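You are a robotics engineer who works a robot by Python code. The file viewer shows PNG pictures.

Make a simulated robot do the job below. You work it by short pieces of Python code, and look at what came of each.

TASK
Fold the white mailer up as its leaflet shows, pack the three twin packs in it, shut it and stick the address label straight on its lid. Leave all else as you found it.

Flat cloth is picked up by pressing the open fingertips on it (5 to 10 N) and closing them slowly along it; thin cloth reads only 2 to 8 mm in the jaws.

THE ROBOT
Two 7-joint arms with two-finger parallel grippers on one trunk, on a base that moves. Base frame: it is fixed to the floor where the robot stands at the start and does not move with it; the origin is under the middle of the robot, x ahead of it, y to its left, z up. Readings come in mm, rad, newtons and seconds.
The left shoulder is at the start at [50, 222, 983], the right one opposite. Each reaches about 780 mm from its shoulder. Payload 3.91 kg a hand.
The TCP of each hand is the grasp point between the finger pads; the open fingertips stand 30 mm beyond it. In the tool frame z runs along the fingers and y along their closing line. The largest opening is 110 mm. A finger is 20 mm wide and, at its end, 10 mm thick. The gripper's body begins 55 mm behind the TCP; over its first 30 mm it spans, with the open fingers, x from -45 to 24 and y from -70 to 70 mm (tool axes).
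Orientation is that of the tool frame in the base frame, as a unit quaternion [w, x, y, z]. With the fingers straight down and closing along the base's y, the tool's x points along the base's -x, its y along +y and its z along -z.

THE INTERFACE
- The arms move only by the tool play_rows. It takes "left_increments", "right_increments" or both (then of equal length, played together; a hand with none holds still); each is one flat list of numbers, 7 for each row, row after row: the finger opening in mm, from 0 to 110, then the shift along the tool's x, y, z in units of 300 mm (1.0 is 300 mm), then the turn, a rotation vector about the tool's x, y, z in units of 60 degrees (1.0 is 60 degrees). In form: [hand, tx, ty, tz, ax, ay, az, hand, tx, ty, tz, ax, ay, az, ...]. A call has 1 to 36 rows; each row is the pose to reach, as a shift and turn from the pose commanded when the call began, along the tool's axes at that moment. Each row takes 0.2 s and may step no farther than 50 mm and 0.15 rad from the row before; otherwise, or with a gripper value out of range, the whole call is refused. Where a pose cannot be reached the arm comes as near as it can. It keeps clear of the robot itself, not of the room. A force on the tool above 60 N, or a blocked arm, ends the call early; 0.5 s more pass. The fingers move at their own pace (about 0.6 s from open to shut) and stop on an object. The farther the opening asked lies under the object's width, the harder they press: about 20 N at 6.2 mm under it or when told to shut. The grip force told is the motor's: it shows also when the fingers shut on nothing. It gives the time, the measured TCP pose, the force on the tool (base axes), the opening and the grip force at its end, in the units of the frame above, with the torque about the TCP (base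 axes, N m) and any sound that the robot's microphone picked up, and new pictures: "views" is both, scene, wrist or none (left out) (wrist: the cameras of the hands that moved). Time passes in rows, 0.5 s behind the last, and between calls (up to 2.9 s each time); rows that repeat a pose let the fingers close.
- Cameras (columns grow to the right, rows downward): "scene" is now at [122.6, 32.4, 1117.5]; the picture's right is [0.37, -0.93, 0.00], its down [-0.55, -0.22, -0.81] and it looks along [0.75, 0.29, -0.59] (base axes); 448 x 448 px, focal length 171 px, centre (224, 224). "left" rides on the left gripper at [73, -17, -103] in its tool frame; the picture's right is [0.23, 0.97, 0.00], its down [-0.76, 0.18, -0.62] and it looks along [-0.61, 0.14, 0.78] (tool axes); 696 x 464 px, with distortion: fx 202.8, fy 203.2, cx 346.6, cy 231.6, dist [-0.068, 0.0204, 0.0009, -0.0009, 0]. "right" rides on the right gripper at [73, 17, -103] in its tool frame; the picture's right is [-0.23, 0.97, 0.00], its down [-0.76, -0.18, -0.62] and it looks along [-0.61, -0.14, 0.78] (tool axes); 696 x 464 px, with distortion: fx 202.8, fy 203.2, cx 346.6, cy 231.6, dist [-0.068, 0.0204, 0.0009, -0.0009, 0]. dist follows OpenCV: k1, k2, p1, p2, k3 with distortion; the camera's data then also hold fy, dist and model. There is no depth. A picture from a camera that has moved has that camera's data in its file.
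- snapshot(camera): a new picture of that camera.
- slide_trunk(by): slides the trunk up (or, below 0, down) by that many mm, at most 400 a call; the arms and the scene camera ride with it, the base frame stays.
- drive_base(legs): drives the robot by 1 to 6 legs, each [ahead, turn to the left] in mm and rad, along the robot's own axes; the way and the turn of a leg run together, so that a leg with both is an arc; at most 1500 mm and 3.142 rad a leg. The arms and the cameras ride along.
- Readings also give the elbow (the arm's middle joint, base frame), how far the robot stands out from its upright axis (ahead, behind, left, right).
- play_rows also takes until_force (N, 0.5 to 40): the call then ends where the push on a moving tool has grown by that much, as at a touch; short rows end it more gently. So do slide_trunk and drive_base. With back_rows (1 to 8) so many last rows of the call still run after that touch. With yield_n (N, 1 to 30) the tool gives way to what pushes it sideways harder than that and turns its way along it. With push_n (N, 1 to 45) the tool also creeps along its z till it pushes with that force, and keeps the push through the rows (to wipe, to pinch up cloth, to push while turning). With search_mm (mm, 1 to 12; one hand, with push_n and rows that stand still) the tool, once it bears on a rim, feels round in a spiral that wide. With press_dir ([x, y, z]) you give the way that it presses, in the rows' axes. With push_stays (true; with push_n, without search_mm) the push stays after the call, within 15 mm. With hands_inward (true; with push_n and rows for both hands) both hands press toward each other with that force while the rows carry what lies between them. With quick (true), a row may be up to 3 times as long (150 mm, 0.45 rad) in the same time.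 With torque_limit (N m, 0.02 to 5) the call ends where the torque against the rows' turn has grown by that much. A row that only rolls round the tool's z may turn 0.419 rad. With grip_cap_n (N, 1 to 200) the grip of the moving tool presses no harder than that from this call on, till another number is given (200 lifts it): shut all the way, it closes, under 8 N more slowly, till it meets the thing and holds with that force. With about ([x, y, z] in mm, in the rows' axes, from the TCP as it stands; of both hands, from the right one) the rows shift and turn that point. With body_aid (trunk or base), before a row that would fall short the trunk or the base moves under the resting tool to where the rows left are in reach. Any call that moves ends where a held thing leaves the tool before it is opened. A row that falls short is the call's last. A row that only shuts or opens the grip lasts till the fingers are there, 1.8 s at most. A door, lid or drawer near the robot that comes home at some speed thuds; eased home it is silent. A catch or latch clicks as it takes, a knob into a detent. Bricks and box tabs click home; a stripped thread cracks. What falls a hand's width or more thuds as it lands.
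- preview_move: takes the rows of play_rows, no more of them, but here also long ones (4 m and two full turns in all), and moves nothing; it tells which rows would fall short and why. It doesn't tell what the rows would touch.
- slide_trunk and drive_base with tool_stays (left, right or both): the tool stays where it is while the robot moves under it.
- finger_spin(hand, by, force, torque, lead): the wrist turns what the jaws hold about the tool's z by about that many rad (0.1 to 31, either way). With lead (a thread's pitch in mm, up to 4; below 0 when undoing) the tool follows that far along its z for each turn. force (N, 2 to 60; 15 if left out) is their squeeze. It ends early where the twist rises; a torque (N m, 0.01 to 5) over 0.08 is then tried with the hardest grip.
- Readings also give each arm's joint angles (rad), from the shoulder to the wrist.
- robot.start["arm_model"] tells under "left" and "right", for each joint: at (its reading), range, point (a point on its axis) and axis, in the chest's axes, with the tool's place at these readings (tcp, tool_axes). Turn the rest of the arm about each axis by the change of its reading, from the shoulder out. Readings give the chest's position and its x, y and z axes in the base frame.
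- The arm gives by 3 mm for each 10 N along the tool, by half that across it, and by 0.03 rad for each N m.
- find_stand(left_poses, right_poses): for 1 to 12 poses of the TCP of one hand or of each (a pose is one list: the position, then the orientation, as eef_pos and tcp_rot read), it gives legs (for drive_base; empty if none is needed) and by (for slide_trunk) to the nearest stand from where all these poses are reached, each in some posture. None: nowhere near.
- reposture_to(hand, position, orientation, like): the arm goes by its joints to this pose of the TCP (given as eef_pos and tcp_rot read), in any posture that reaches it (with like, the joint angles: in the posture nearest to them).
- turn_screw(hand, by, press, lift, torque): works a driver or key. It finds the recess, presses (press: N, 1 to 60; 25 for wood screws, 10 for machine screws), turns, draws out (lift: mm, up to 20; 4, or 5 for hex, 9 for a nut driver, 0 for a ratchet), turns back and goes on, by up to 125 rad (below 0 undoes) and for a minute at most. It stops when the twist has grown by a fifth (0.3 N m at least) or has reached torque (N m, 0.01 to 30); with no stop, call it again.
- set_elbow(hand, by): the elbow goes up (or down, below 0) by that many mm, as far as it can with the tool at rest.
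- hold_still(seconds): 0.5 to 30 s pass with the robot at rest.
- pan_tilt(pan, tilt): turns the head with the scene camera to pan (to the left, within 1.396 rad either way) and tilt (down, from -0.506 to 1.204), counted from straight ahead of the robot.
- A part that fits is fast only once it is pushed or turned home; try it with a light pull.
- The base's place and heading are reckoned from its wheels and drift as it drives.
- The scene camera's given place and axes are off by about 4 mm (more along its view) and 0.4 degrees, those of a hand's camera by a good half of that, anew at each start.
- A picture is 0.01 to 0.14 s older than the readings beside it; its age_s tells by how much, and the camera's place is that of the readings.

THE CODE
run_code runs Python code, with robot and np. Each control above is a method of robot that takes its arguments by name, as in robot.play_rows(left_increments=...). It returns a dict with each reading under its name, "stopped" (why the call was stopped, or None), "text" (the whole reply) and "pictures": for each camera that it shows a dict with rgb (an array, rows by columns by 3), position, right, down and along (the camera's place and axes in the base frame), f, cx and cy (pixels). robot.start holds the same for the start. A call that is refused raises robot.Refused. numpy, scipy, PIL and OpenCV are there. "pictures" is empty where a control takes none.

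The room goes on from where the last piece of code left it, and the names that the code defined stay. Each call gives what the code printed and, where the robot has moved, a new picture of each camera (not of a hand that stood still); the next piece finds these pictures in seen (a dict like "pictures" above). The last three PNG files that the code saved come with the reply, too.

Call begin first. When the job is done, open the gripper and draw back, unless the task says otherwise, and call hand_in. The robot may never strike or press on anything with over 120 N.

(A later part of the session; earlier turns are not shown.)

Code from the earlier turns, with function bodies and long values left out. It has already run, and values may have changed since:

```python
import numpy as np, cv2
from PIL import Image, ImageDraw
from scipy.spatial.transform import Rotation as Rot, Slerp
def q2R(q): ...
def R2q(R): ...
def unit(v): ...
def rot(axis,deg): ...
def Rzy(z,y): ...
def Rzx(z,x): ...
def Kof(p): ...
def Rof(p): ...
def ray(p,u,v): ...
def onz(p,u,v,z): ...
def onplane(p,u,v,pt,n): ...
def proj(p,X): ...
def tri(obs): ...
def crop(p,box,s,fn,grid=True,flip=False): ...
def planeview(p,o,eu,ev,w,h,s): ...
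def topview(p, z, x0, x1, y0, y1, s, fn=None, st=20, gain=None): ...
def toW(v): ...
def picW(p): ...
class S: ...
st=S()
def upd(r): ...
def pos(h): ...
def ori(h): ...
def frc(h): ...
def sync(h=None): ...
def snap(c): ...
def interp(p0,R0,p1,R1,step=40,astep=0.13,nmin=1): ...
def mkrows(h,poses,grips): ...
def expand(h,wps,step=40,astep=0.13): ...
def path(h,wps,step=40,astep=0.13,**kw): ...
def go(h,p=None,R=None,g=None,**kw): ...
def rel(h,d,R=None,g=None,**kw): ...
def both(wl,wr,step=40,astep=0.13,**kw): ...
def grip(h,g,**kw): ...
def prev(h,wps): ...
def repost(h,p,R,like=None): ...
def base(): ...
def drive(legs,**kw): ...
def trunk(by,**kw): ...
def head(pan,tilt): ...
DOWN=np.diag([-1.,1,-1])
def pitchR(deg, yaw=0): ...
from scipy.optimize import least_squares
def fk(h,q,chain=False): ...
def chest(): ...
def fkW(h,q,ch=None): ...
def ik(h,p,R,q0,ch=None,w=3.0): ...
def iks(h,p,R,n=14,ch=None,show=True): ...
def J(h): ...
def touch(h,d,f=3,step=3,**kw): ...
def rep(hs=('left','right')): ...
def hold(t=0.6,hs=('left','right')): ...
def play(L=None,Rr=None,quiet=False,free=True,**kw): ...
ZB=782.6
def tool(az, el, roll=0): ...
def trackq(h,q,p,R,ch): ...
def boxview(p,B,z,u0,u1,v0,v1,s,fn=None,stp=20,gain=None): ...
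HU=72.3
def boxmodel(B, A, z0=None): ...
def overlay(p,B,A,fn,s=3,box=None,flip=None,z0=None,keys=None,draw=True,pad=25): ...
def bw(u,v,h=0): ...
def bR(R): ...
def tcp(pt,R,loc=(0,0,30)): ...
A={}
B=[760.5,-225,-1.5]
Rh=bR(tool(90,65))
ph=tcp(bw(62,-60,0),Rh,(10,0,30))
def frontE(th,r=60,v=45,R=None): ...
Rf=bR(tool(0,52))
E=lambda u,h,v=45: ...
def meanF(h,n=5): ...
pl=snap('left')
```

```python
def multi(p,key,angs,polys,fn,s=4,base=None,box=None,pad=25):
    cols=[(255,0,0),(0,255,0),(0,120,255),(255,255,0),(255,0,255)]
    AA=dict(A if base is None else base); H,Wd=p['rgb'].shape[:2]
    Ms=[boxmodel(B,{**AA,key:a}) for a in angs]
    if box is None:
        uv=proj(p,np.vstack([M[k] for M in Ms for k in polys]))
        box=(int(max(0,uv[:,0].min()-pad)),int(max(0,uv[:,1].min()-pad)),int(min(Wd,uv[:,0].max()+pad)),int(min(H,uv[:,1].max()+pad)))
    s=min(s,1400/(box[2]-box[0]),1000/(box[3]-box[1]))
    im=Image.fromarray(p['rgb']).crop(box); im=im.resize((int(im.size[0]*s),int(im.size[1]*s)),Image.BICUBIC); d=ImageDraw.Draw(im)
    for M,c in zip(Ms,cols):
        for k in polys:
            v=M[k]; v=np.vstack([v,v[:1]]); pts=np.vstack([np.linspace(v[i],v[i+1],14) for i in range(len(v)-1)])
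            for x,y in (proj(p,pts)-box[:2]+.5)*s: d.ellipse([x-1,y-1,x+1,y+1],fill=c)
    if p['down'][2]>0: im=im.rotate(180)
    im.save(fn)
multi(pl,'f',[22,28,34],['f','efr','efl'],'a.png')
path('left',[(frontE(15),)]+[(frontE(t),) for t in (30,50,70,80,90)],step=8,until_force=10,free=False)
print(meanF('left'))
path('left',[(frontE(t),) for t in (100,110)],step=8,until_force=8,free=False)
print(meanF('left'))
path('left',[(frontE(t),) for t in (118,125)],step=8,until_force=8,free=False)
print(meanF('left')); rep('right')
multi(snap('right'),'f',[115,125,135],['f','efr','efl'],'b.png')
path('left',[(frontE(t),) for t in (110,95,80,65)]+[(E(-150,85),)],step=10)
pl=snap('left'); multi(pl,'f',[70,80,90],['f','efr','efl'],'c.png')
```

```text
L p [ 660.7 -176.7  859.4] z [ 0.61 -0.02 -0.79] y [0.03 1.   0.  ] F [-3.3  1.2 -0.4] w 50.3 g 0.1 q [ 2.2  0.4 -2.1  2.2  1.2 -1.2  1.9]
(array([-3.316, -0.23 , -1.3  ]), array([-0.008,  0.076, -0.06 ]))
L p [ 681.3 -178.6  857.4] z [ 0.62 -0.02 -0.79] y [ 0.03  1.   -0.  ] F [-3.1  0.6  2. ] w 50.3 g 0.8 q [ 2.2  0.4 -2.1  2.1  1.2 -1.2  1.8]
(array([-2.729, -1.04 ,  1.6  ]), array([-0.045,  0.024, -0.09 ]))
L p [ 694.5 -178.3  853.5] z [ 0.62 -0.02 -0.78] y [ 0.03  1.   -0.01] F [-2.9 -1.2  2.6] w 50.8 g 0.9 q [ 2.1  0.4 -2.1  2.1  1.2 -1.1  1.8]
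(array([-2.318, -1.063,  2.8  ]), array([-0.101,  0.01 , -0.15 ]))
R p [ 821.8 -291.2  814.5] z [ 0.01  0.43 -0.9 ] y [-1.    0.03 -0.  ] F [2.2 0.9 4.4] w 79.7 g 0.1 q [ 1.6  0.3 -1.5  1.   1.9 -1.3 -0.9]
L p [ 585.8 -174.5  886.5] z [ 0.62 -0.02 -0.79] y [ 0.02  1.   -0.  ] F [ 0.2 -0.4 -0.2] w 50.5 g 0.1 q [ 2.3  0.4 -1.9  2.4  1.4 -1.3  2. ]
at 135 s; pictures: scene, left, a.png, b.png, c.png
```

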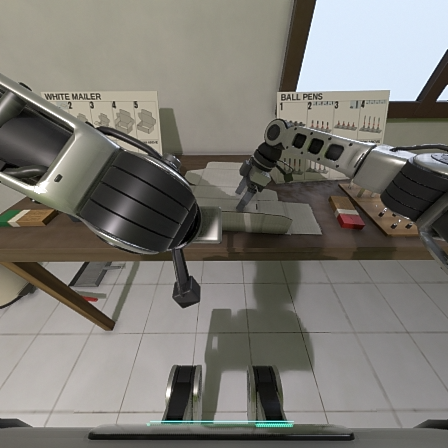

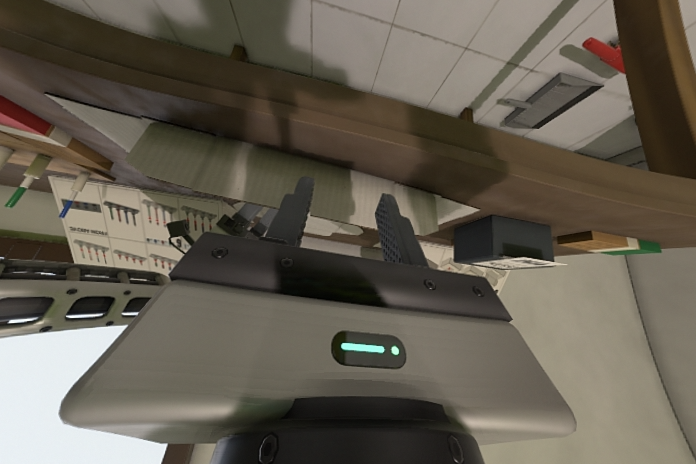

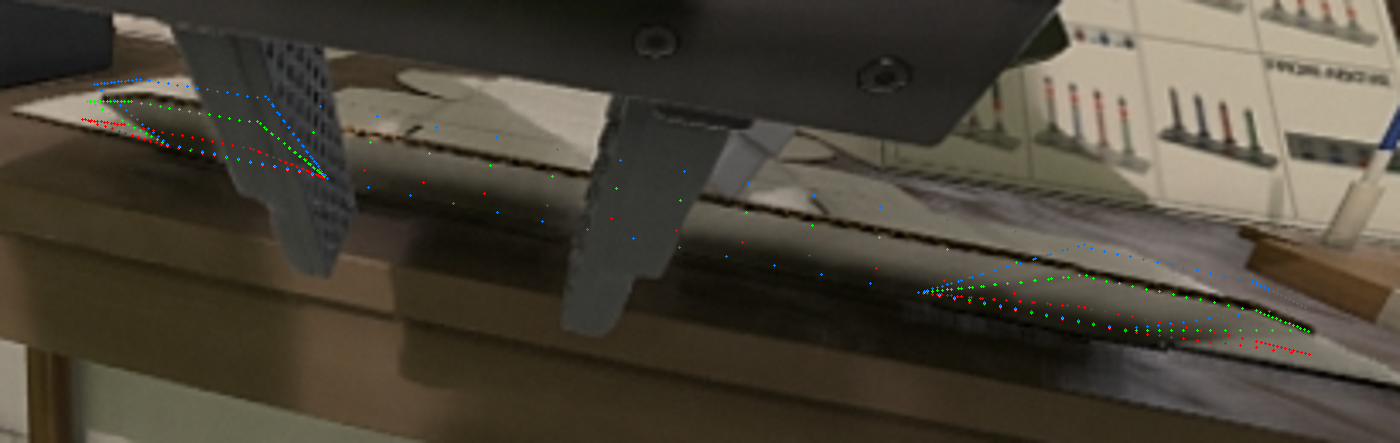

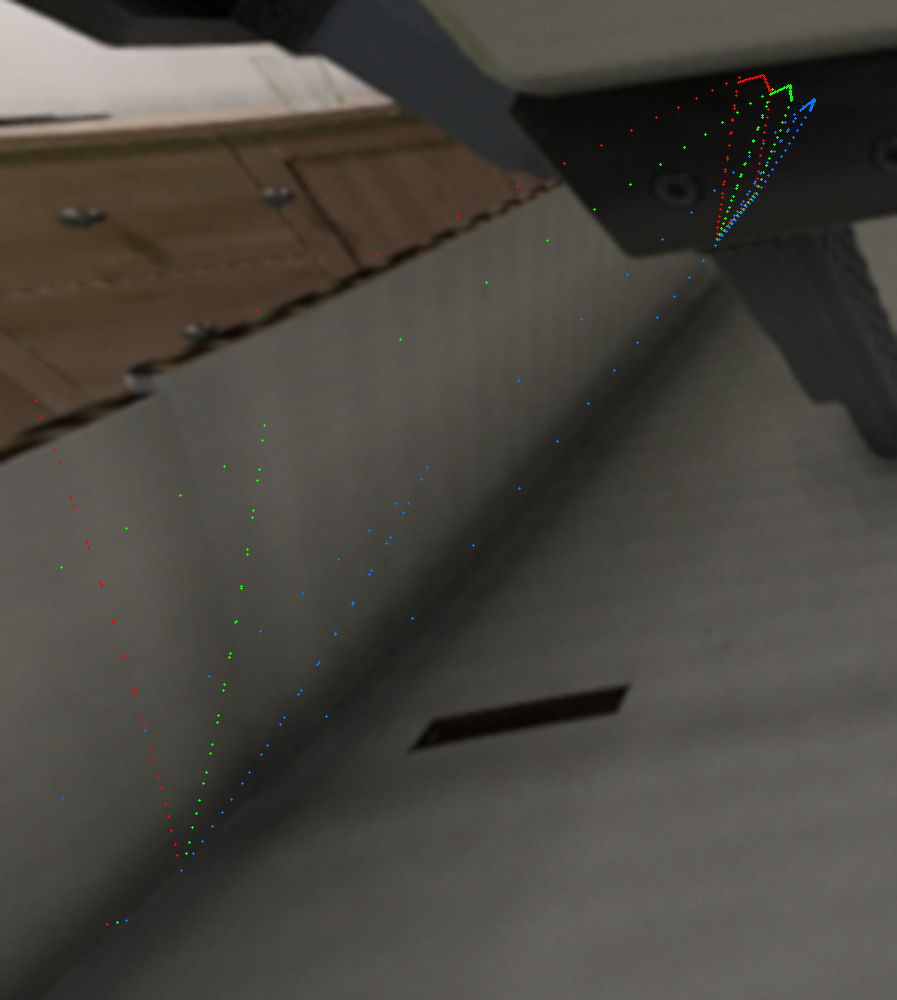

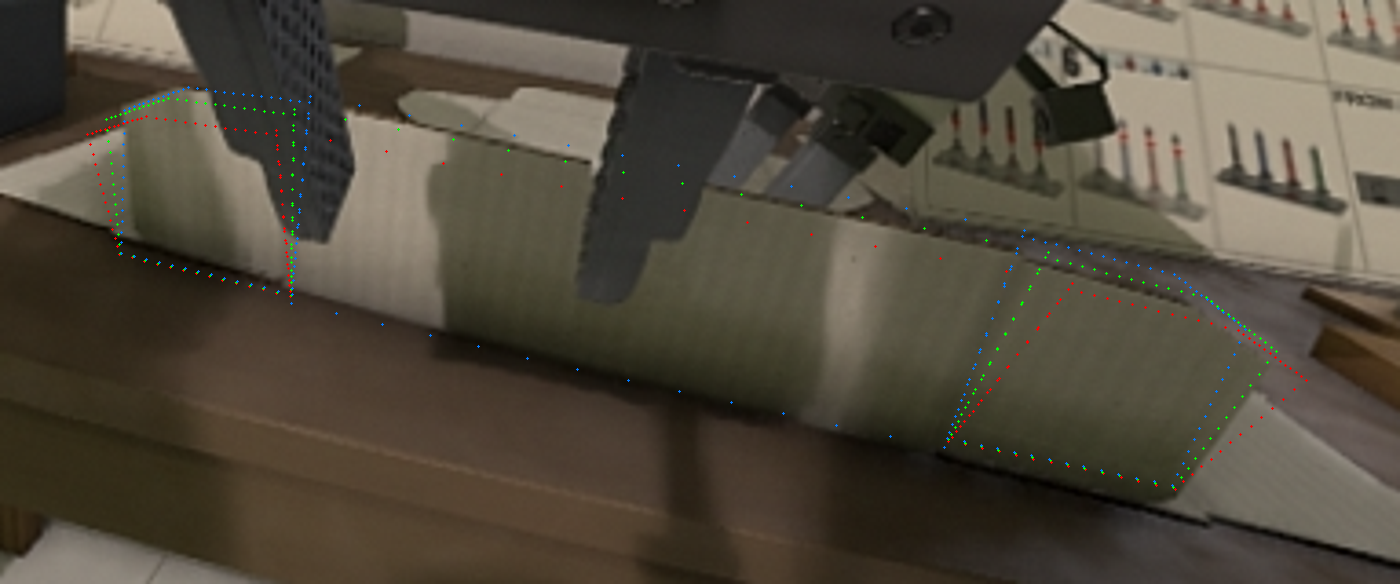

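```python
lib5=r'''
VIEW={}
def show(p,fn,box=None,s=None,keys=None,model=True,pad=25,gain=None,Am=None,Bm=None,z0=None):
    M=boxmodel(B if Bm is None else Bm,A if Am is None else Am,z0); H,Wd=p['rgb'].shape[:2]
    if box is None:
        V=np.vstack([v for k,v in M.items() if keys is None or k in keys]); V=V[((V-p['position'])@p['along'])>15]
        uv=proj(p,V)
        box=(int(max(0,uv[:,0].min()-pad)),int(max(0,uv[:,1].min()-pad)),int(min(Wd,uv[:,0].max()+pad)),int(min(H if H==448 else 300,uv[:,1].max()+pad)))
    s=min(s or 7,1400/(box[2]-box[0]),1000/(box[3]-box[1]))
    a=p['rgb']
    if gain is not None: a=np.clip((a.astype(float)-gain[0])*255/(gain[1]-gain[0]),0,255).astype(np.uint8)
    im=Image.fromarray(a).crop(box); im=im.resize((int(im.size[0]*s),int(im.size[1]*s)),Image.BICUBIC); d=ImageDraw.Draw(im)
    sx,sy=im.size[0]/(box[2]-box[0]),im.size[1]/(box[3]-box[1])
    if model:
      for k,v in M.items():
        if keys is not None and k not in keys and not(k.startswith('slot') and 'base' in keys): continue
        v=np.vstack([v,v[:1]]); pts=np.vstack([np.linspace(v[i],v[i+1],max(2,int(np.linalg.norm(v[i+1]-v[i])/6))) for i in range(len(v)-1)])
        pts=pts[((pts-p['position'])@p['along'])>15]
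        c={'e':(0,90,255),'s':(0,200,0),'i':(255,0,255),'w':(0,200,200)}.get(k[0],(255,0,0))
        for x,y in (proj(p,pts)-box[:2]+.5)*[sx,sy]: d.ellipse([x-1,y-1,x+1,y+1],fill=c)
    flip=p['down'][2]>0
    if flip: im=im.rotate(180)
    im.save(fn); VIEW[fn[0]]=(p,box,sx,sy,flip,im.size)
def px(n,x,y):
    p,box,sx,sy,flip,(w,h)=VIEW[n]
    if flip: x,y=w-x,h-y
    return (p,x/sx+box[0]-.5,y/sy+box[1]-.5)
def fit(obs,free,apply=True):
    # obs: (px tuple, panel, vertex index or (i,j) for an edge); free: names out of x,y,a and the angle keys
    global B,A
    def unpack(x):
        b=list(B); a=dict(A)
        for k,v in zip(free,x):
            if k in('x','y','a'): b['xya'.index(k)]=float(v)
            else: a[k]=float(v)
        return b,a
    def res(x):
        M=boxmodel(*unpack(x)); out=[]
        for (p,u,v),k,i in obs:
            r=ray(p,u,v); o=p['position']
            if isinstance(i,tuple):
                P0,P1=M[k][i[0]],M[k][i[1]]; n=unit(np.cross(r,P1-P0)); out.append((P0-o)@n)
            else:
                d=M[k][i]-o; e=d-r*(d@r); e1=unit(np.cross(r,p['down'])); out+=[e@e1,e@np.cross(r,e1)]
        return np.array(out)
    x0=[B['xya'.index(k)] if k in('x','y','a') else A.get(k,0.) for k in free]
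    s=least_squares(res,x0); b,a=unpack(s.x)
    print({k:round(float(v),1) for k,v in zip(free,s.x)},'res',s.fun.round(1))
    if apply: B,A=b,a
'''
open('lib5.py','w').write(lib5); exec(lib5)
A={'f':80}
show(snap('right'),'a.png',keys=['f','efr','base'],box=(250,0,696,280))
go('left',[690,-130,960],tool(-15,85),g=110)
show(snap('left'),'b.png',box=(100,0,600,260))
```

```text
L p [ 691.  -128.1  959.2] z [ 0.08 -0.03 -1.  ] y [ 0.26  0.96 -0.01] F [-0.6  0.5 -0.4] w 110.1 g 0.1 q [ 2.2  0.5 -1.8  1.6  2.  -1.5  0.8]
at 136 s; pictures: scene, left, a.png, b.png
```

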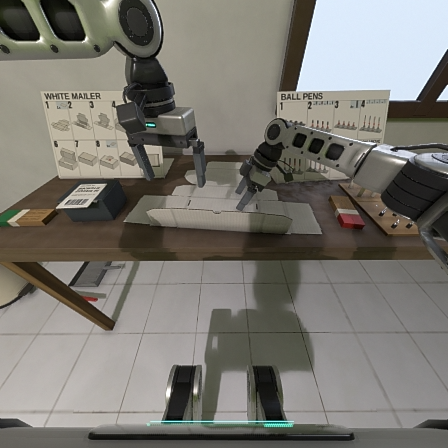

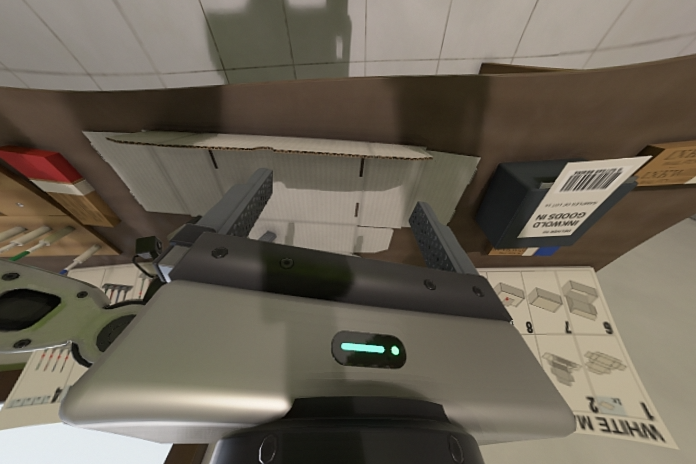

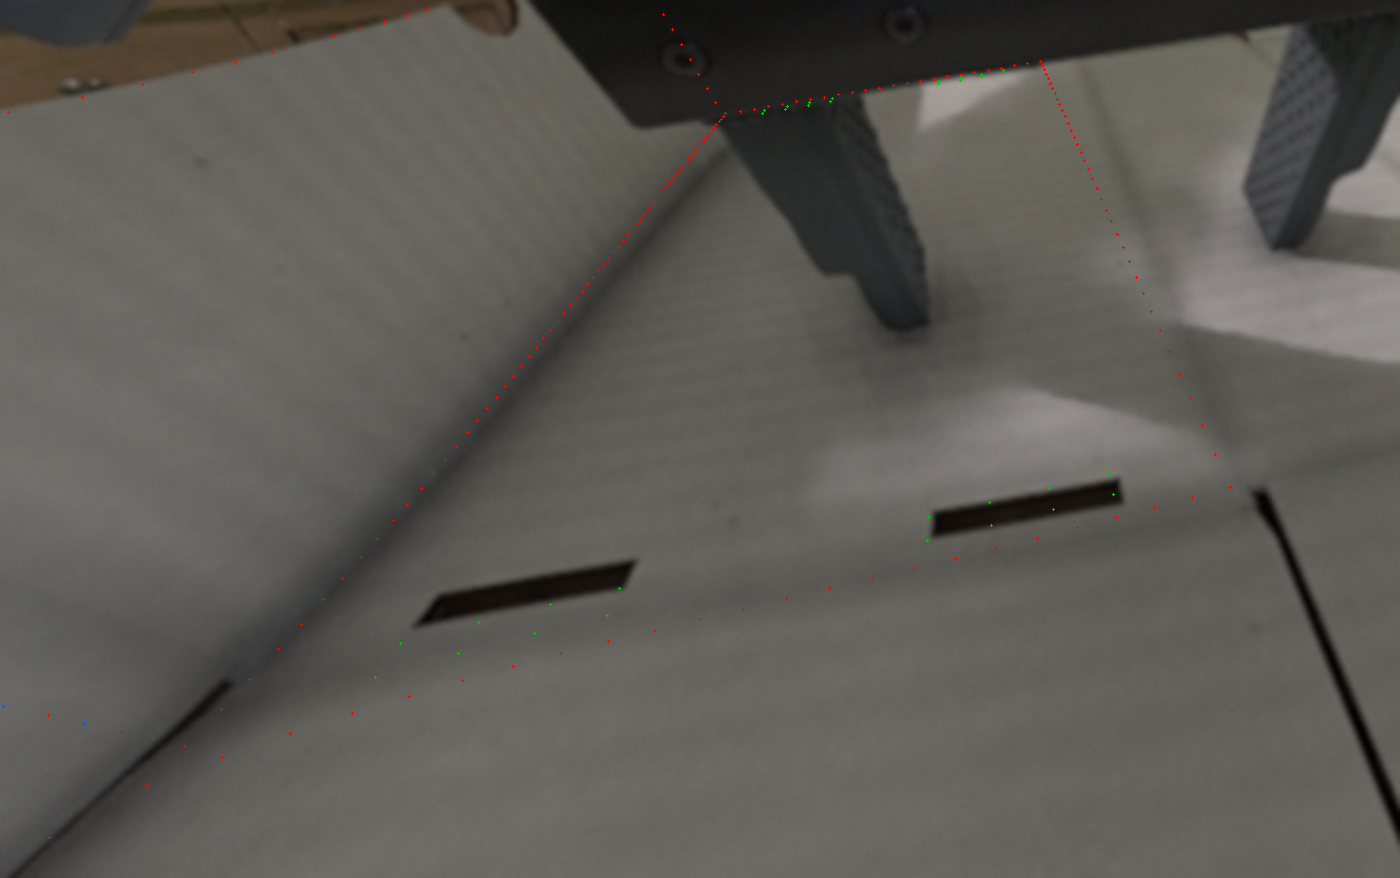

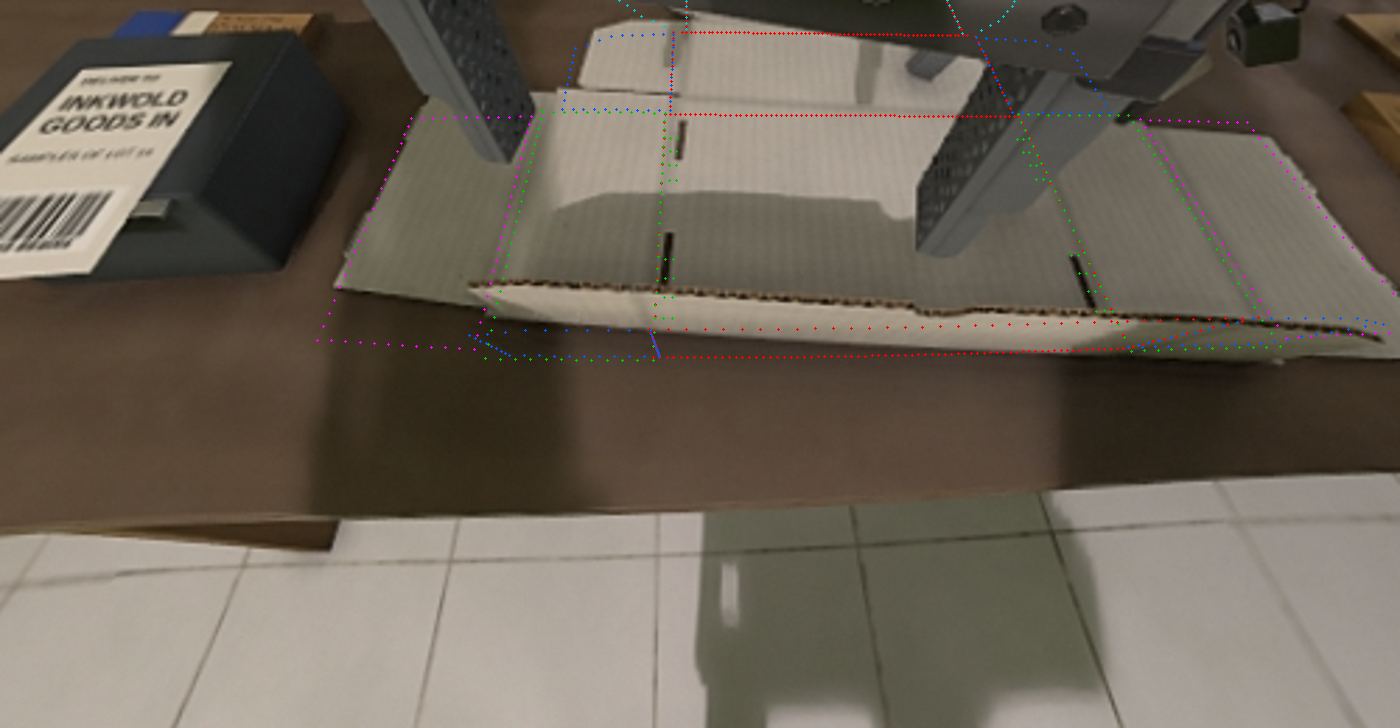

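```python
fit([(px('b',334,287),'il',1),(px('b',429,92),'il',2),(px('b',1271,135),'ir',2),(px('b',667,234),'slot-11',3),(px('b',1080,256),'slot-1-1',3),
     (px('b',700,293),'f',(1,2)),(px('b',1100,312),'f',(1,2)),(px('b',470,284),'efl',2),(px('b',1382,340),'efr',2)],['x','y','a','f'])
show(st.pics['left'],'b.png',box=(100,60,600,260)); show(snap('scene'),'a.png')
```

```text
{'x': 766.7, 'y': -226.1, 'a': -5.3, 'f': 80.5} res [-0.3  1.1  2.7 -1.5 -2.5  1.6 -0.5  0.7 -1.   0.7  0.1 -0.2  0.4  0.8  0.3 -1.1]
at 136 s; pictures: b.png, a.png
```

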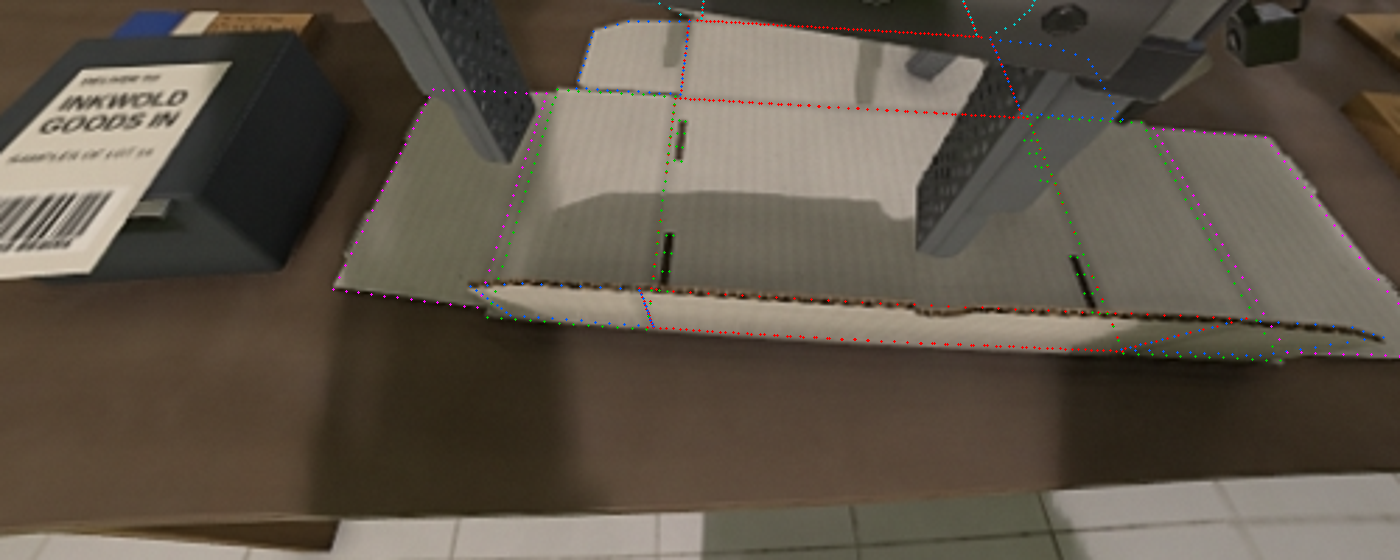

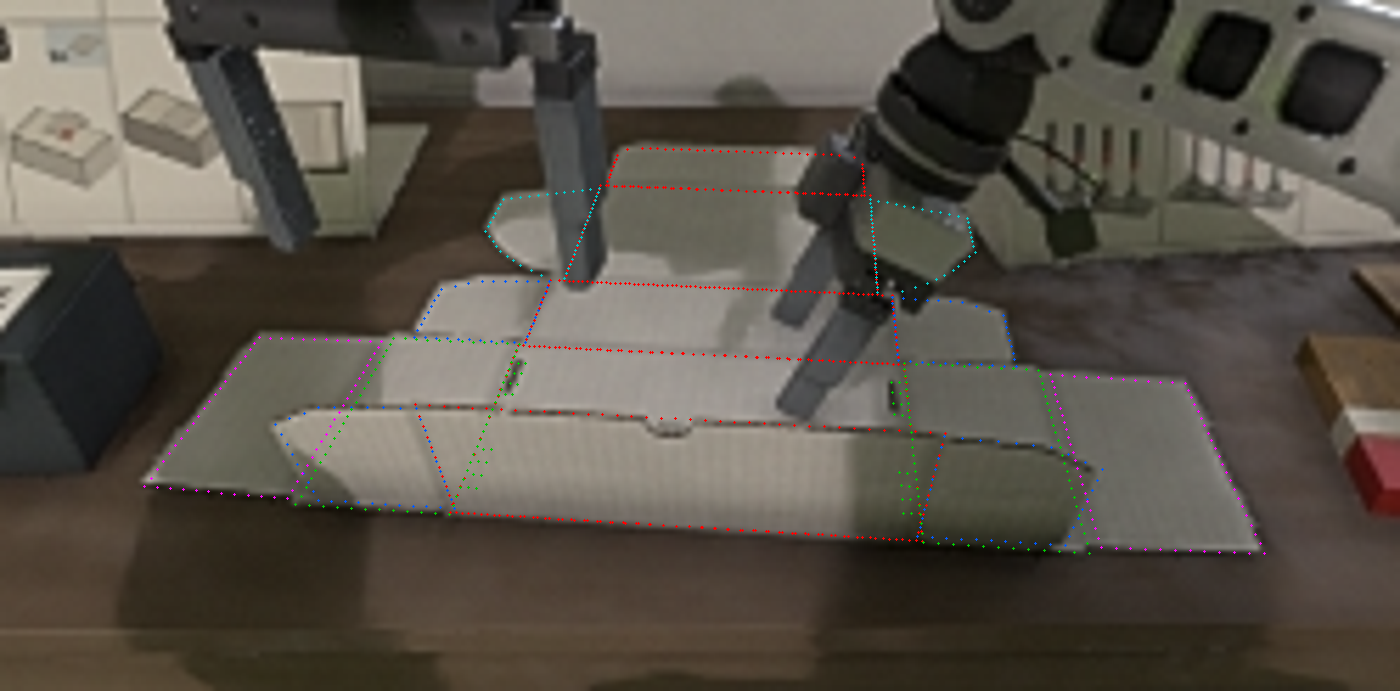

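```python
rel('right',[0,-15,40]); go('right',[760,-450,920],tool(90,60))
def wallR(th,side=-1):
    # tool along a front wall standing at th deg; camera toward +y (side=-1 -> left hand)
    return bR(rot([0,1,0],-(90-th))@tool(90*side,90))
def wallP(th,r,v=0):
    a=np.radians(th); return bw(-HU-r*np.cos(a),v,-1.7+r*np.sin(a))
Rw=wallR(80.5); print(Rw[:,2])
path('left',[(wallP(80.5,135),Rw,40)])
go('left',wallP(80.5,50),step=15)
grip('left',0)
show(snap('scene'),'a.png')
```

```text
R p [ 820.8 -305.9  848.8] z [ 0.01  0.42 -0.91] y [-1.    0.03  0.  ] F [-0.4  0.   0.4] w 80.1 g 0.3 q [ 1.6  0.4 -1.5  1.   1.9 -1.4 -0.9]
R p [ 762.6 -452.9  919.6] z [ 0.    0.5  -0.87] y [-1.  0.  0.] F [ 1.   0.3 -0.1] w 80.1 g 0.0 q [ 1.7  0.8 -1.4  1.3  2.  -1.6 -1. ]
[ 0.164 -0.015 -0.986]
L p [ 672.3 -218.6  915.2] z [ 0.17 -0.01 -0.99] y [ 0.98 -0.09  0.17] F [0.3 0.  0.8] w 40.3 g 0.1 q [ 2.   0.3 -1.7  1.7  1.8 -1.5 -0.3]
L p [ 684.4 -219.2  828.8] z [ 0.16 -0.02 -0.99] y [ 0.98 -0.09  0.17] F [-0.   0.9  0.3] w 40.3 g 0.1 q [ 1.9  0.3 -1.8  1.7  1.7 -1.3 -0.3]
L p [ 684.4 -219.5  829. ] z [ 0.16 -0.02 -0.99] y [ 0.98 -0.09  0.17] F [-0.5  0.1  0.6] w 2.9 g 20.2 q [ 1.9  0.3 -1.8  1.7  1.7 -1.3 -0.3]
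at 144 s; pictures: scene, right, left, a.png
```

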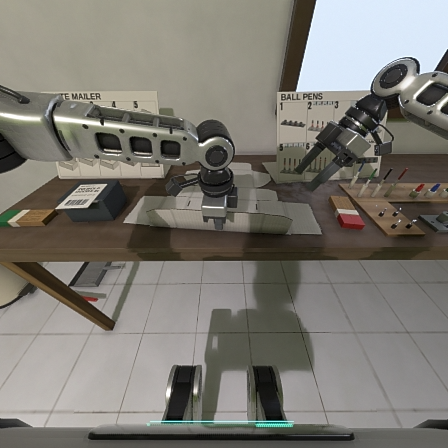

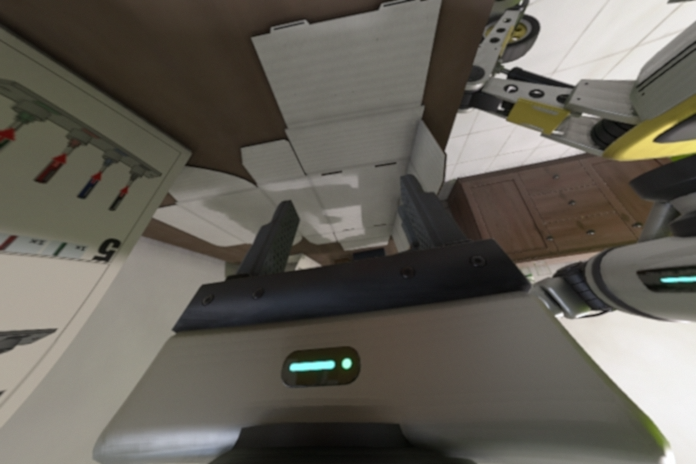

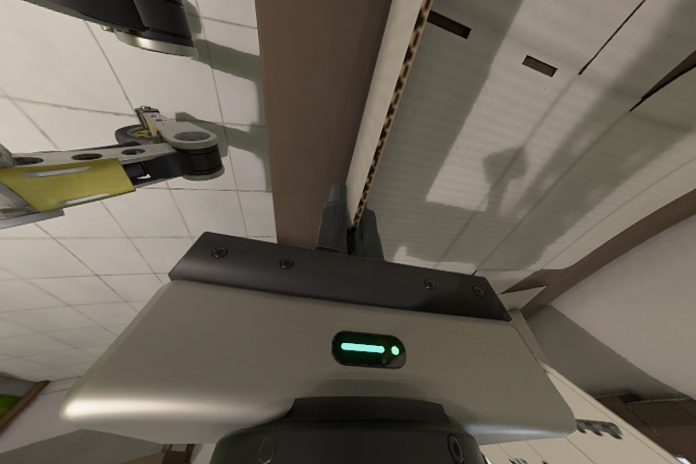

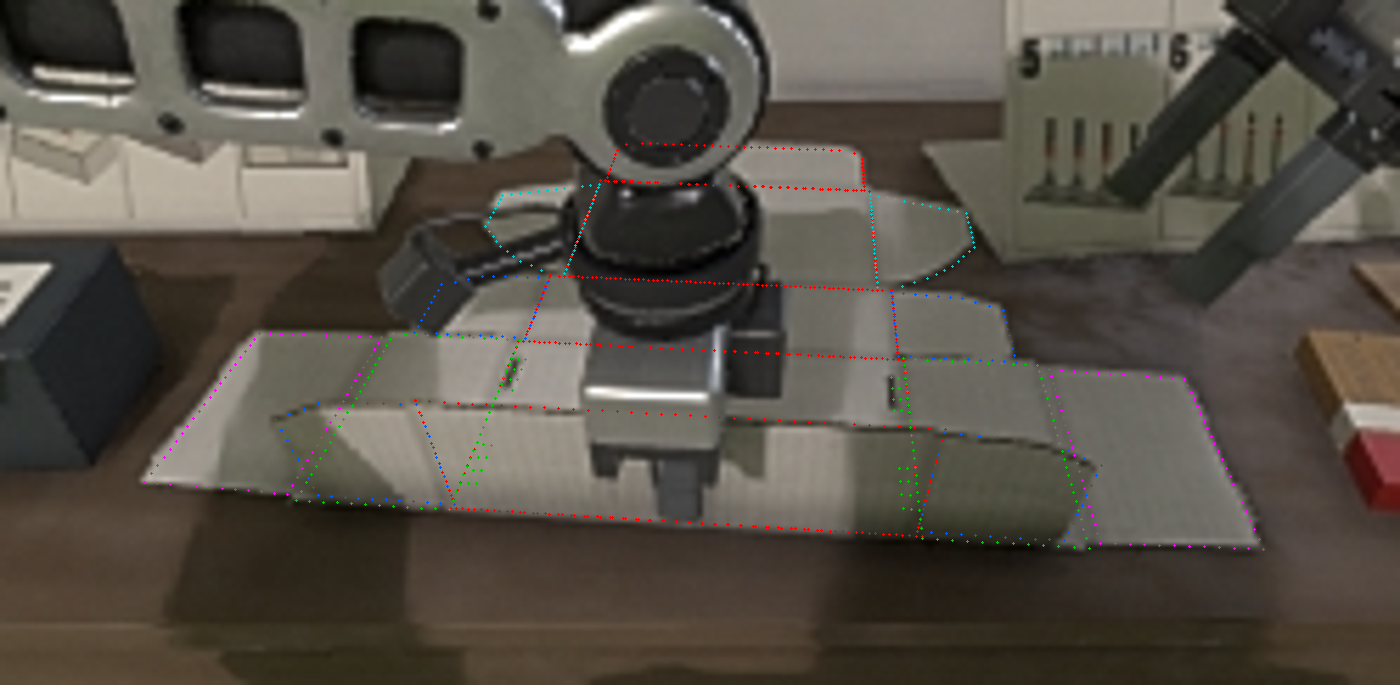

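```python
B=[680,-222,0]
go('left',wallP(80.5,50)+[0,0,1],wallR(80.5),step=12,astep=0.03)
Rp=tool(85,25,180)
prev('right',[([760,-470,940],DOWN),([760,-470,940],tool(-90,90)),([800,-450,900],Rp),([860,-450,830],Rp),(tcp(bw(200,-125,10),Rp),Rp),(tcp(bw(72,-125,125),Rp),Rp),(tcp(bw(-10,-125,95),Rp),Rp)])
```

```text
L p [ 597.7 -220.8  831.2] z [ 0.17 -0.   -0.99] y [0.99 0.   0.17] F [-0.1 -0.5 -0.1] w 2.9 g 20.1 q [ 2.   0.3 -1.8  2.   1.7 -1.3  0.1]
right hand would fall short: row 3, 4, 5, 6, 7 (row 3: joint 7 at its end (1 is at the shoulder); short by 11.0 mm and 1.117 rad; another posture of the arm reaches the last pose; with body_aid the robot looks for a place from which the rows are in reach)
at 146 s; pictures: scene, left
```

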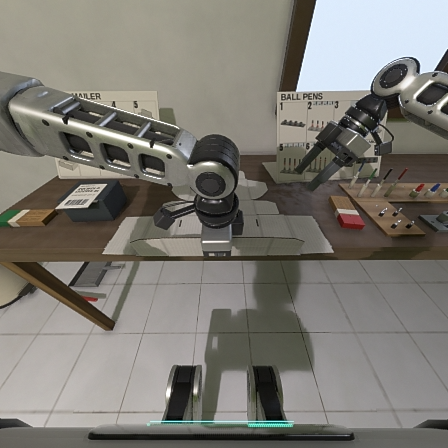

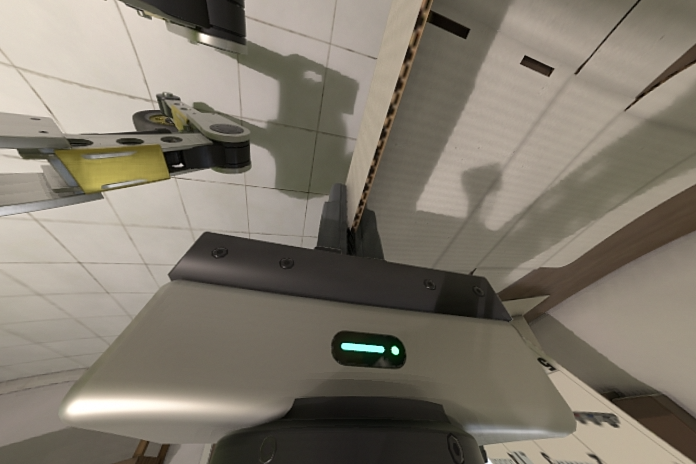

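```python
def chk(h,wps,q=None,ch=None):
    q=J(h) if q is None else np.array(q); ch=ch or chest(); p,R=fkW(h,q,ch)[:2]
    for w in wps:
        p=p if w[0] is None else np.array(w[0],float); R=R if len(w)<2 or w[1] is None else w[1]
        q,e,m=trackq(h,q,p,R,ch); pts=fkW(h,q,ch)[2]
        print('  ',p.round(0),q.round(1),'err',round(e,1),'m',round(m,2),'elb',pts[3].round(0),'wr',pts[5].round(0))
    return q
tail=[([800,-450,900],Rp),([850,-440,830],Rp),(tcp(bw(200,-125,10),Rp),Rp),(tcp(bw(72,-125,125),Rp),Rp),(tcp(bw(-10,-125,95),Rp),Rp)]
for sg in(1,-1):
    w=[([770,-450,940],tool(85,35,0)),(None,tool(85,35,90*sg)),(None,tool(85,35,179*sg))]+tail
    chk('right',w); prev('right',w)
```

```text
[ 770. -450.  940.] [ 1.3  0.8 -0.8  1.3  2.  -1.6 -1. ] err 0.0 m 0.43 elb [ 500. -661.  929.] wr [ 756. -605. 1049.]
   [ 770. -450.  940.] [ 1.3  0.8 -0.8  1.3  2.  -1.6  0.6] err 0.0 m 0.45 elb [ 500. -661.  929.] wr [ 756. -605. 1049.]
   [ 770. -450.  940.] [ 1.3  0.8 -0.9  1.3  2.1 -1.5  2.1] err 0.0 m 0.45 elb [ 496. -666.  940.] wr [ 756. -605. 1049.]
   [ 800. -450.  900.] [ 1.1  0.7 -0.6  1.1  2.  -1.5  2. ] err 0.0 m 0.46 elb [ 510. -636.  893.] wr [ 785. -621.  980.]
   [ 850. -440.  830.] [ 1.2  0.5 -0.6  0.6  1.9 -1.6  1.7] err 0.0 m 0.4 elb [ 549. -576.  892.] wr [ 835. -611.  910.]
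   [ 878. -374.  805.] [ 1.3  0.2 -0.4  0.3  1.6 -1.6  1.5] err 0.0 m 0.25 elb [ 577. -510.  913.] wr [ 862. -546.  886.]
   [ 750. -374.  920.] [ 1.1  0.8 -0.7  1.5  2.  -1.3  2.2] err 0.0 m 0.55 elb [ 493. -651.  883.] wr [ 734. -546. 1001.]
   [ 668. -374.  890.] [ 0.8  1.  -0.6  1.9  2.1 -1.1  2.3] err 0.0 m 0.61 elb [ 427. -696.  872.] wr [ 652. -546.  971.]
right hand would fall short: row 3, 4, 5, 6, 7, 8 (row 3: joint 7 at its end (1 is at the shoulder); short by 1.0 mm and 1.012 rad; another posture of the arm reaches the last pose; with body_aid the robot looks for a place from which the rows are in reach)
   [ 770. -450.  940.] [ 1.3  0.8 -0.8  1.3  2.  -1.6 -1. ] err 0.0 m 0.43 elb [ 500. -661.  929.] wr [ 756. -605. 1049.]
   [ 770. -450.  940.] [ 1.2  0.8 -0.6  1.3  1.9 -1.6 -2.5] err 0.0 m 0.37 elb [ 506. -649.  912.] wr [ 756. -605. 1049.]
   [ 770. -450.  940.] [ 1.1  0.5 -0.2  1.3  1.6 -1.9 -3. ] err 309.7 m 0.0 elb [ 528. -600.  872.] wr [ 756. -605. 1049.]
   [ 800. -450.  900.] [ 1.   0.5 -0.1  1.1  1.6 -1.8 -3. ] err 373.9 m 0.0 elb [ 529. -582.  852.] wr [ 784. -621.  981.]
   [ 850. -440.  830.] [ 1.1  0.4 -0.3  0.6  1.6 -1.7 -3. ] err 475.9 m 0.0 elb [ 551. -561.  879.] wr [ 834. -611.  911.]
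   [ 878. -374.  805.] [ 1.2  0.2 -0.4  0.4  1.6 -1.6 -3. ] err 512.5 m 0.0 elb [ 573. -514.  901.] wr [ 860. -545.  886.]
   [ 750. -374.  920.] [ 0.9  0.4 -0.1  1.5  1.6 -1.7 -3. ] err 283.1 m 0.0 elb [ 514. -563.  815.] wr [ 734. -545. 1001.]
   [ 668. -374.  890.] [ 0.6  0.4  0.   1.9  1.6 -1.8 -3. ] err 246.8 m 0.0 elb [ 458. -562.  758.] wr [ 652. -545.  971.]
right hand would fall short: row 3, 4, 5, 6, 7, 8 (row 3: joint 7 at its end (1 is at the shoulder); short by 0.0 mm and 1.012 rad; another posture of the arm reaches the last pose; with body_aid the robot looks for a place from which the rows are in reach)
at 146 s; pictures: scene
```

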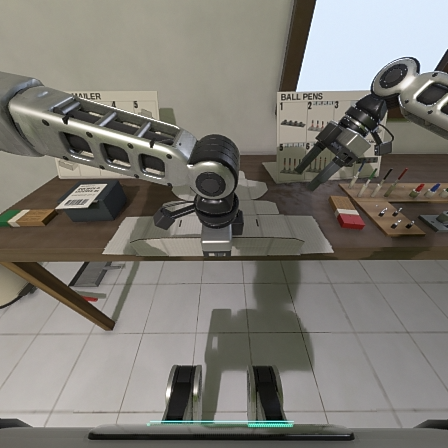

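```python
def play(L=None,Rr=None,quiet=False,free=True,**kw):
    D={h:v for h,v in(('left',L),('right',Rr)) if v is not None}
    n=max(len(v[0]) for v in D.values())
    for h,(P,G) in list(D.items()): D[h]=(P+[P[-1]]*(n-len(P)),G+[G[-1]]*(n-len(G)))
    i=0
    while i<n:
        j=i+1
        while j<min(n,i+36) and all(np.linalg.norm(Rot.from_matrix(st.cmd[h][1].T@P[j][1]).as_rotvec())<2.0 for h,(P,G) in D.items()): j+=1
        a={h+'_increments':mkrows(h,P[i:j],G[i:j]) for h,(P,G) in D.items()}
        r=upd(robot.play_rows(**a,**kw)); bad=False
        for h,(P,G) in D.items():
            k=j-1
            st.cmd[h]=P[k]; st.grip[h]=G[k]
            dv=pos(h)-P[k][0]; rv=Rot.from_matrix(ori(h)@P[k][1].T).as_rotvec()
            e=np.linalg.norm(dv); ea=np.linalg.norm(rv)
            if r['stopped'] or kw.get('push_n') or kw.get('yield_n'): sync(h)
            elif e>10+0.35*np.linalg.norm(frc(h)) or ea>0.08: print('!! off target',h,round(e,1),round(ea,3)); sync(h); bad=True
            elif free and np.linalg.norm(frc(h))<1.6:
                st.cmd[h]=(P[k][0]+0.25*dv,Rot.from_rotvec(0.25*rv).as_matrix()@P[k][1])
        if r['stopped'] or bad: break
        i=j
    if not quiet or r['stopped'] or bad: rep(list(D))
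    return not (r['stopped'] or bad)
Rp=tool(78,25,180)
path('right',[([770,-450,940],tool(85,35,0),0),(None,tool(85,35,90)),(None,tool(85,35,179)),([800,-460,890],Rp),([845,-450,825],Rp)])
path('left',[(wallP(65,50)+[0,0,5],wallR(65)),(wallP(54,50)+[0,0,40],wallR(54))],step=8,astep=0.04)
hold(1)
A={'f':62,'pitch':8}
show(snap('right'),'a.png',z0=ZB+48,box=(100,0,696,280)); show(snap('scene'),'b.png',z0=ZB+48)
```

```text
R p [ 845.1 -449.5  824.7] z [ 0.19  0.89 -0.42] y [ 0.98 -0.21  0.  ] F [-0.9 -0.2 -0.4] w 0.0 g 13.0 q [ 1.3  0.7 -1.3  0.9  2.5 -1.2  1.7]
L p [ 578.5 -222.6  861.3] z [ 0.59  0.   -0.81] y [0.81 0.   0.59] F [-0.7 -0.2 -1.3] w 2.9 g 19.9 q [ 2.1  0.2 -1.8  2.3  1.3 -1.4  0.6]
L p [ 578.5 -222.6  861.1] z [ 0.59  0.   -0.81] y [0.81 0.   0.59] F [-0.1 -0.4 -0.5] w 2.9 g 20.0 q [ 2.1  0.2 -1.8  2.3  1.3 -1.4  0.6]
R p [ 845.1 -449.6  825. ] z [ 0.19  0.89 -0.42] y [ 0.98 -0.21 -0.  ] F [-0.1 -0.2 -0.4] w 0.0 g 13.3 q [ 1.3  0.7 -1.3  0.9  2.5 -1.2  1.7]
at 157 s; pictures: scene, right, left, a.png, b.png
```

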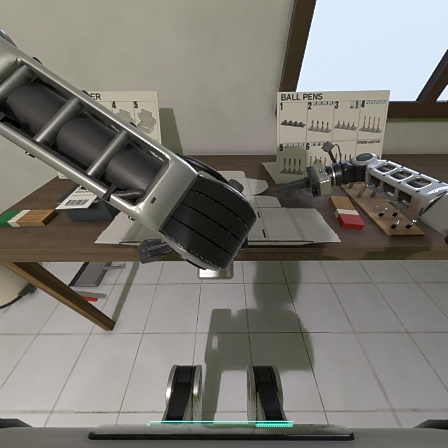

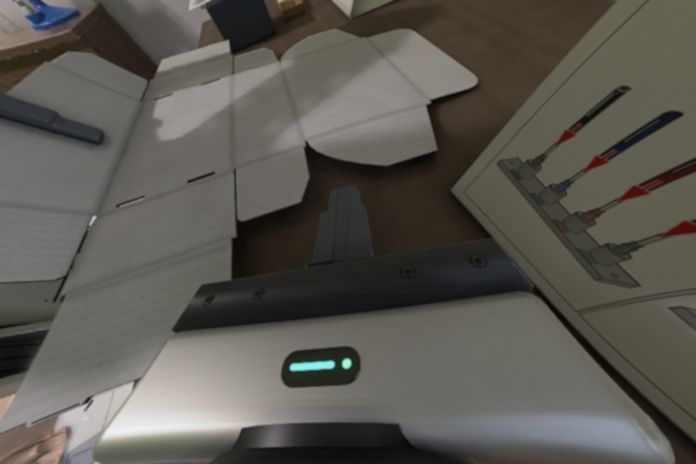

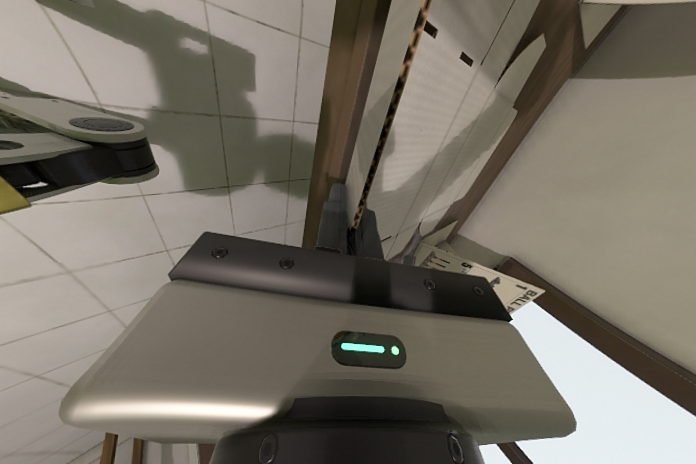

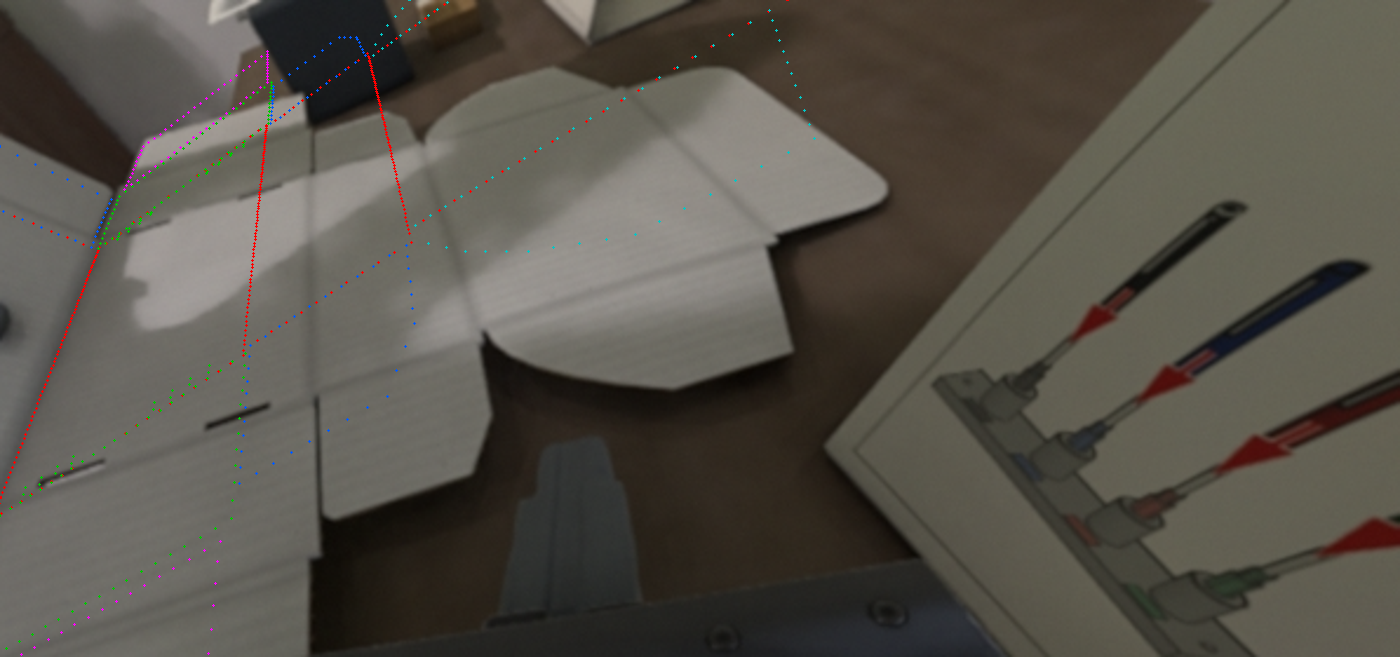

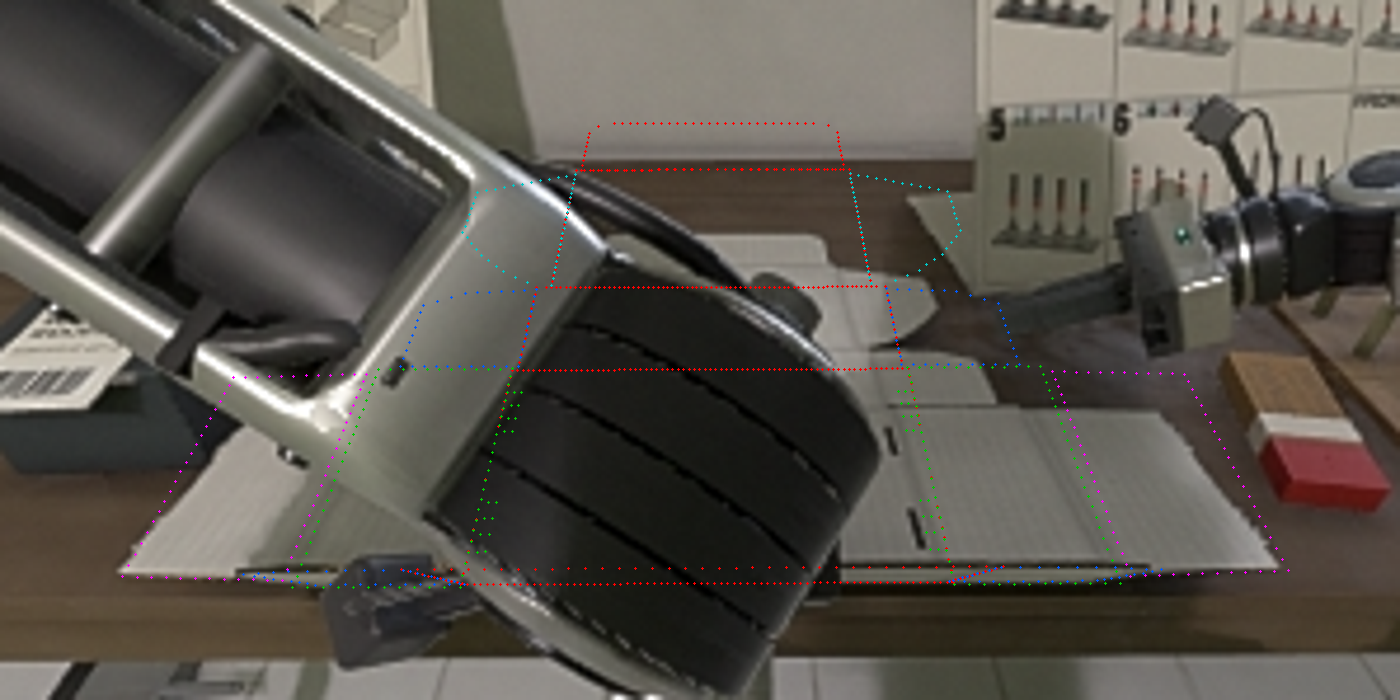

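```python
for nm,a,b in [('slot front',(72,473),(915,528)),('slot rear',(238,417),(892,440)),('ear rear top',(492,415),(965,357)),('wing tip',(793,352),(937,295)),('wing tip2',(672,390),(935,310)),('side corner',(322,555),(1020,408)),('flap corner',(885,190),(826,238))]:
    print(nm,tri([px('a',*a),px('b',*b)]))
upd(robot.hold_still(seconds=4)); print(frc('left'),toW(st.r['left_ft_torque']))
```

```text
slot front (array([ 644.14 , -324.904,  819.326]), [0.5, 0.5])
slot rear (array([ 721.976, -326.109,  811.972]), [0.0, 0.0])
ear rear top (array([ 826.11 , -387.545,  805.834]), [7.6, 7.6])
wing tip (array([ 941.74 , -396.13 ,  788.283]), [7.5, 7.5])
wing tip2 (array([ 897.865, -388.281,  792.837]), [0.0, 0.0])
side corner (array([ 757.63 , -410.938,  807.136]), [0.4, 0.4])
flap corner (array([1033.815, -318.972,  788.089]), [2.8, 2.8])
[-0.264  0.5   -1.1  ] [-0.012  0.098  0.01 ]
at 161 s; pictures: scene
```

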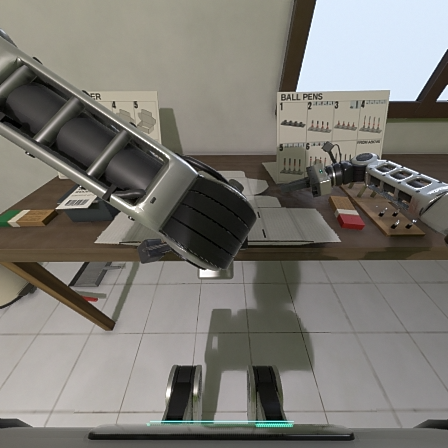

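```python
path('left',[(wallP(92,50)+[0,0,165],wallR(92))],step=10,astep=0.05)
hold(1.5,'left'); print(toW(st.r['left_ft_torque']))
A={'f':70,'pitch':-24,'b':6,'lid':4}
show(snap('right'),'a.png',z0=ZB+135,box=(100,0,696,280),Bm=[674,-222,0]); show(snap('scene'),'b.png',z0=ZB+135,Bm=[674,-222,0])
```

```text
L p [ 609.6 -221.3  997.6] z [-0.04 -0.   -1.  ] y [ 1.   -0.   -0.04] F [-0.1  0.9 -1.3] w 2.9 g 20.1 q [ 2.1  0.3 -1.6  1.6  2.1 -1.7 -0.2]
L p [ 610.  -220.9  997.6] z [-0.04 -0.   -1.  ] y [ 1.   -0.01 -0.04] F [-0.1 -0.2 -0.6] w 2.9 g 19.9 q [ 2.1  0.3 -1.6  1.6  2.1 -1.7 -0.2]
[-0.01   0.003  0.   ]
at 166 s; pictures: scene, left, a.png, b.png
```

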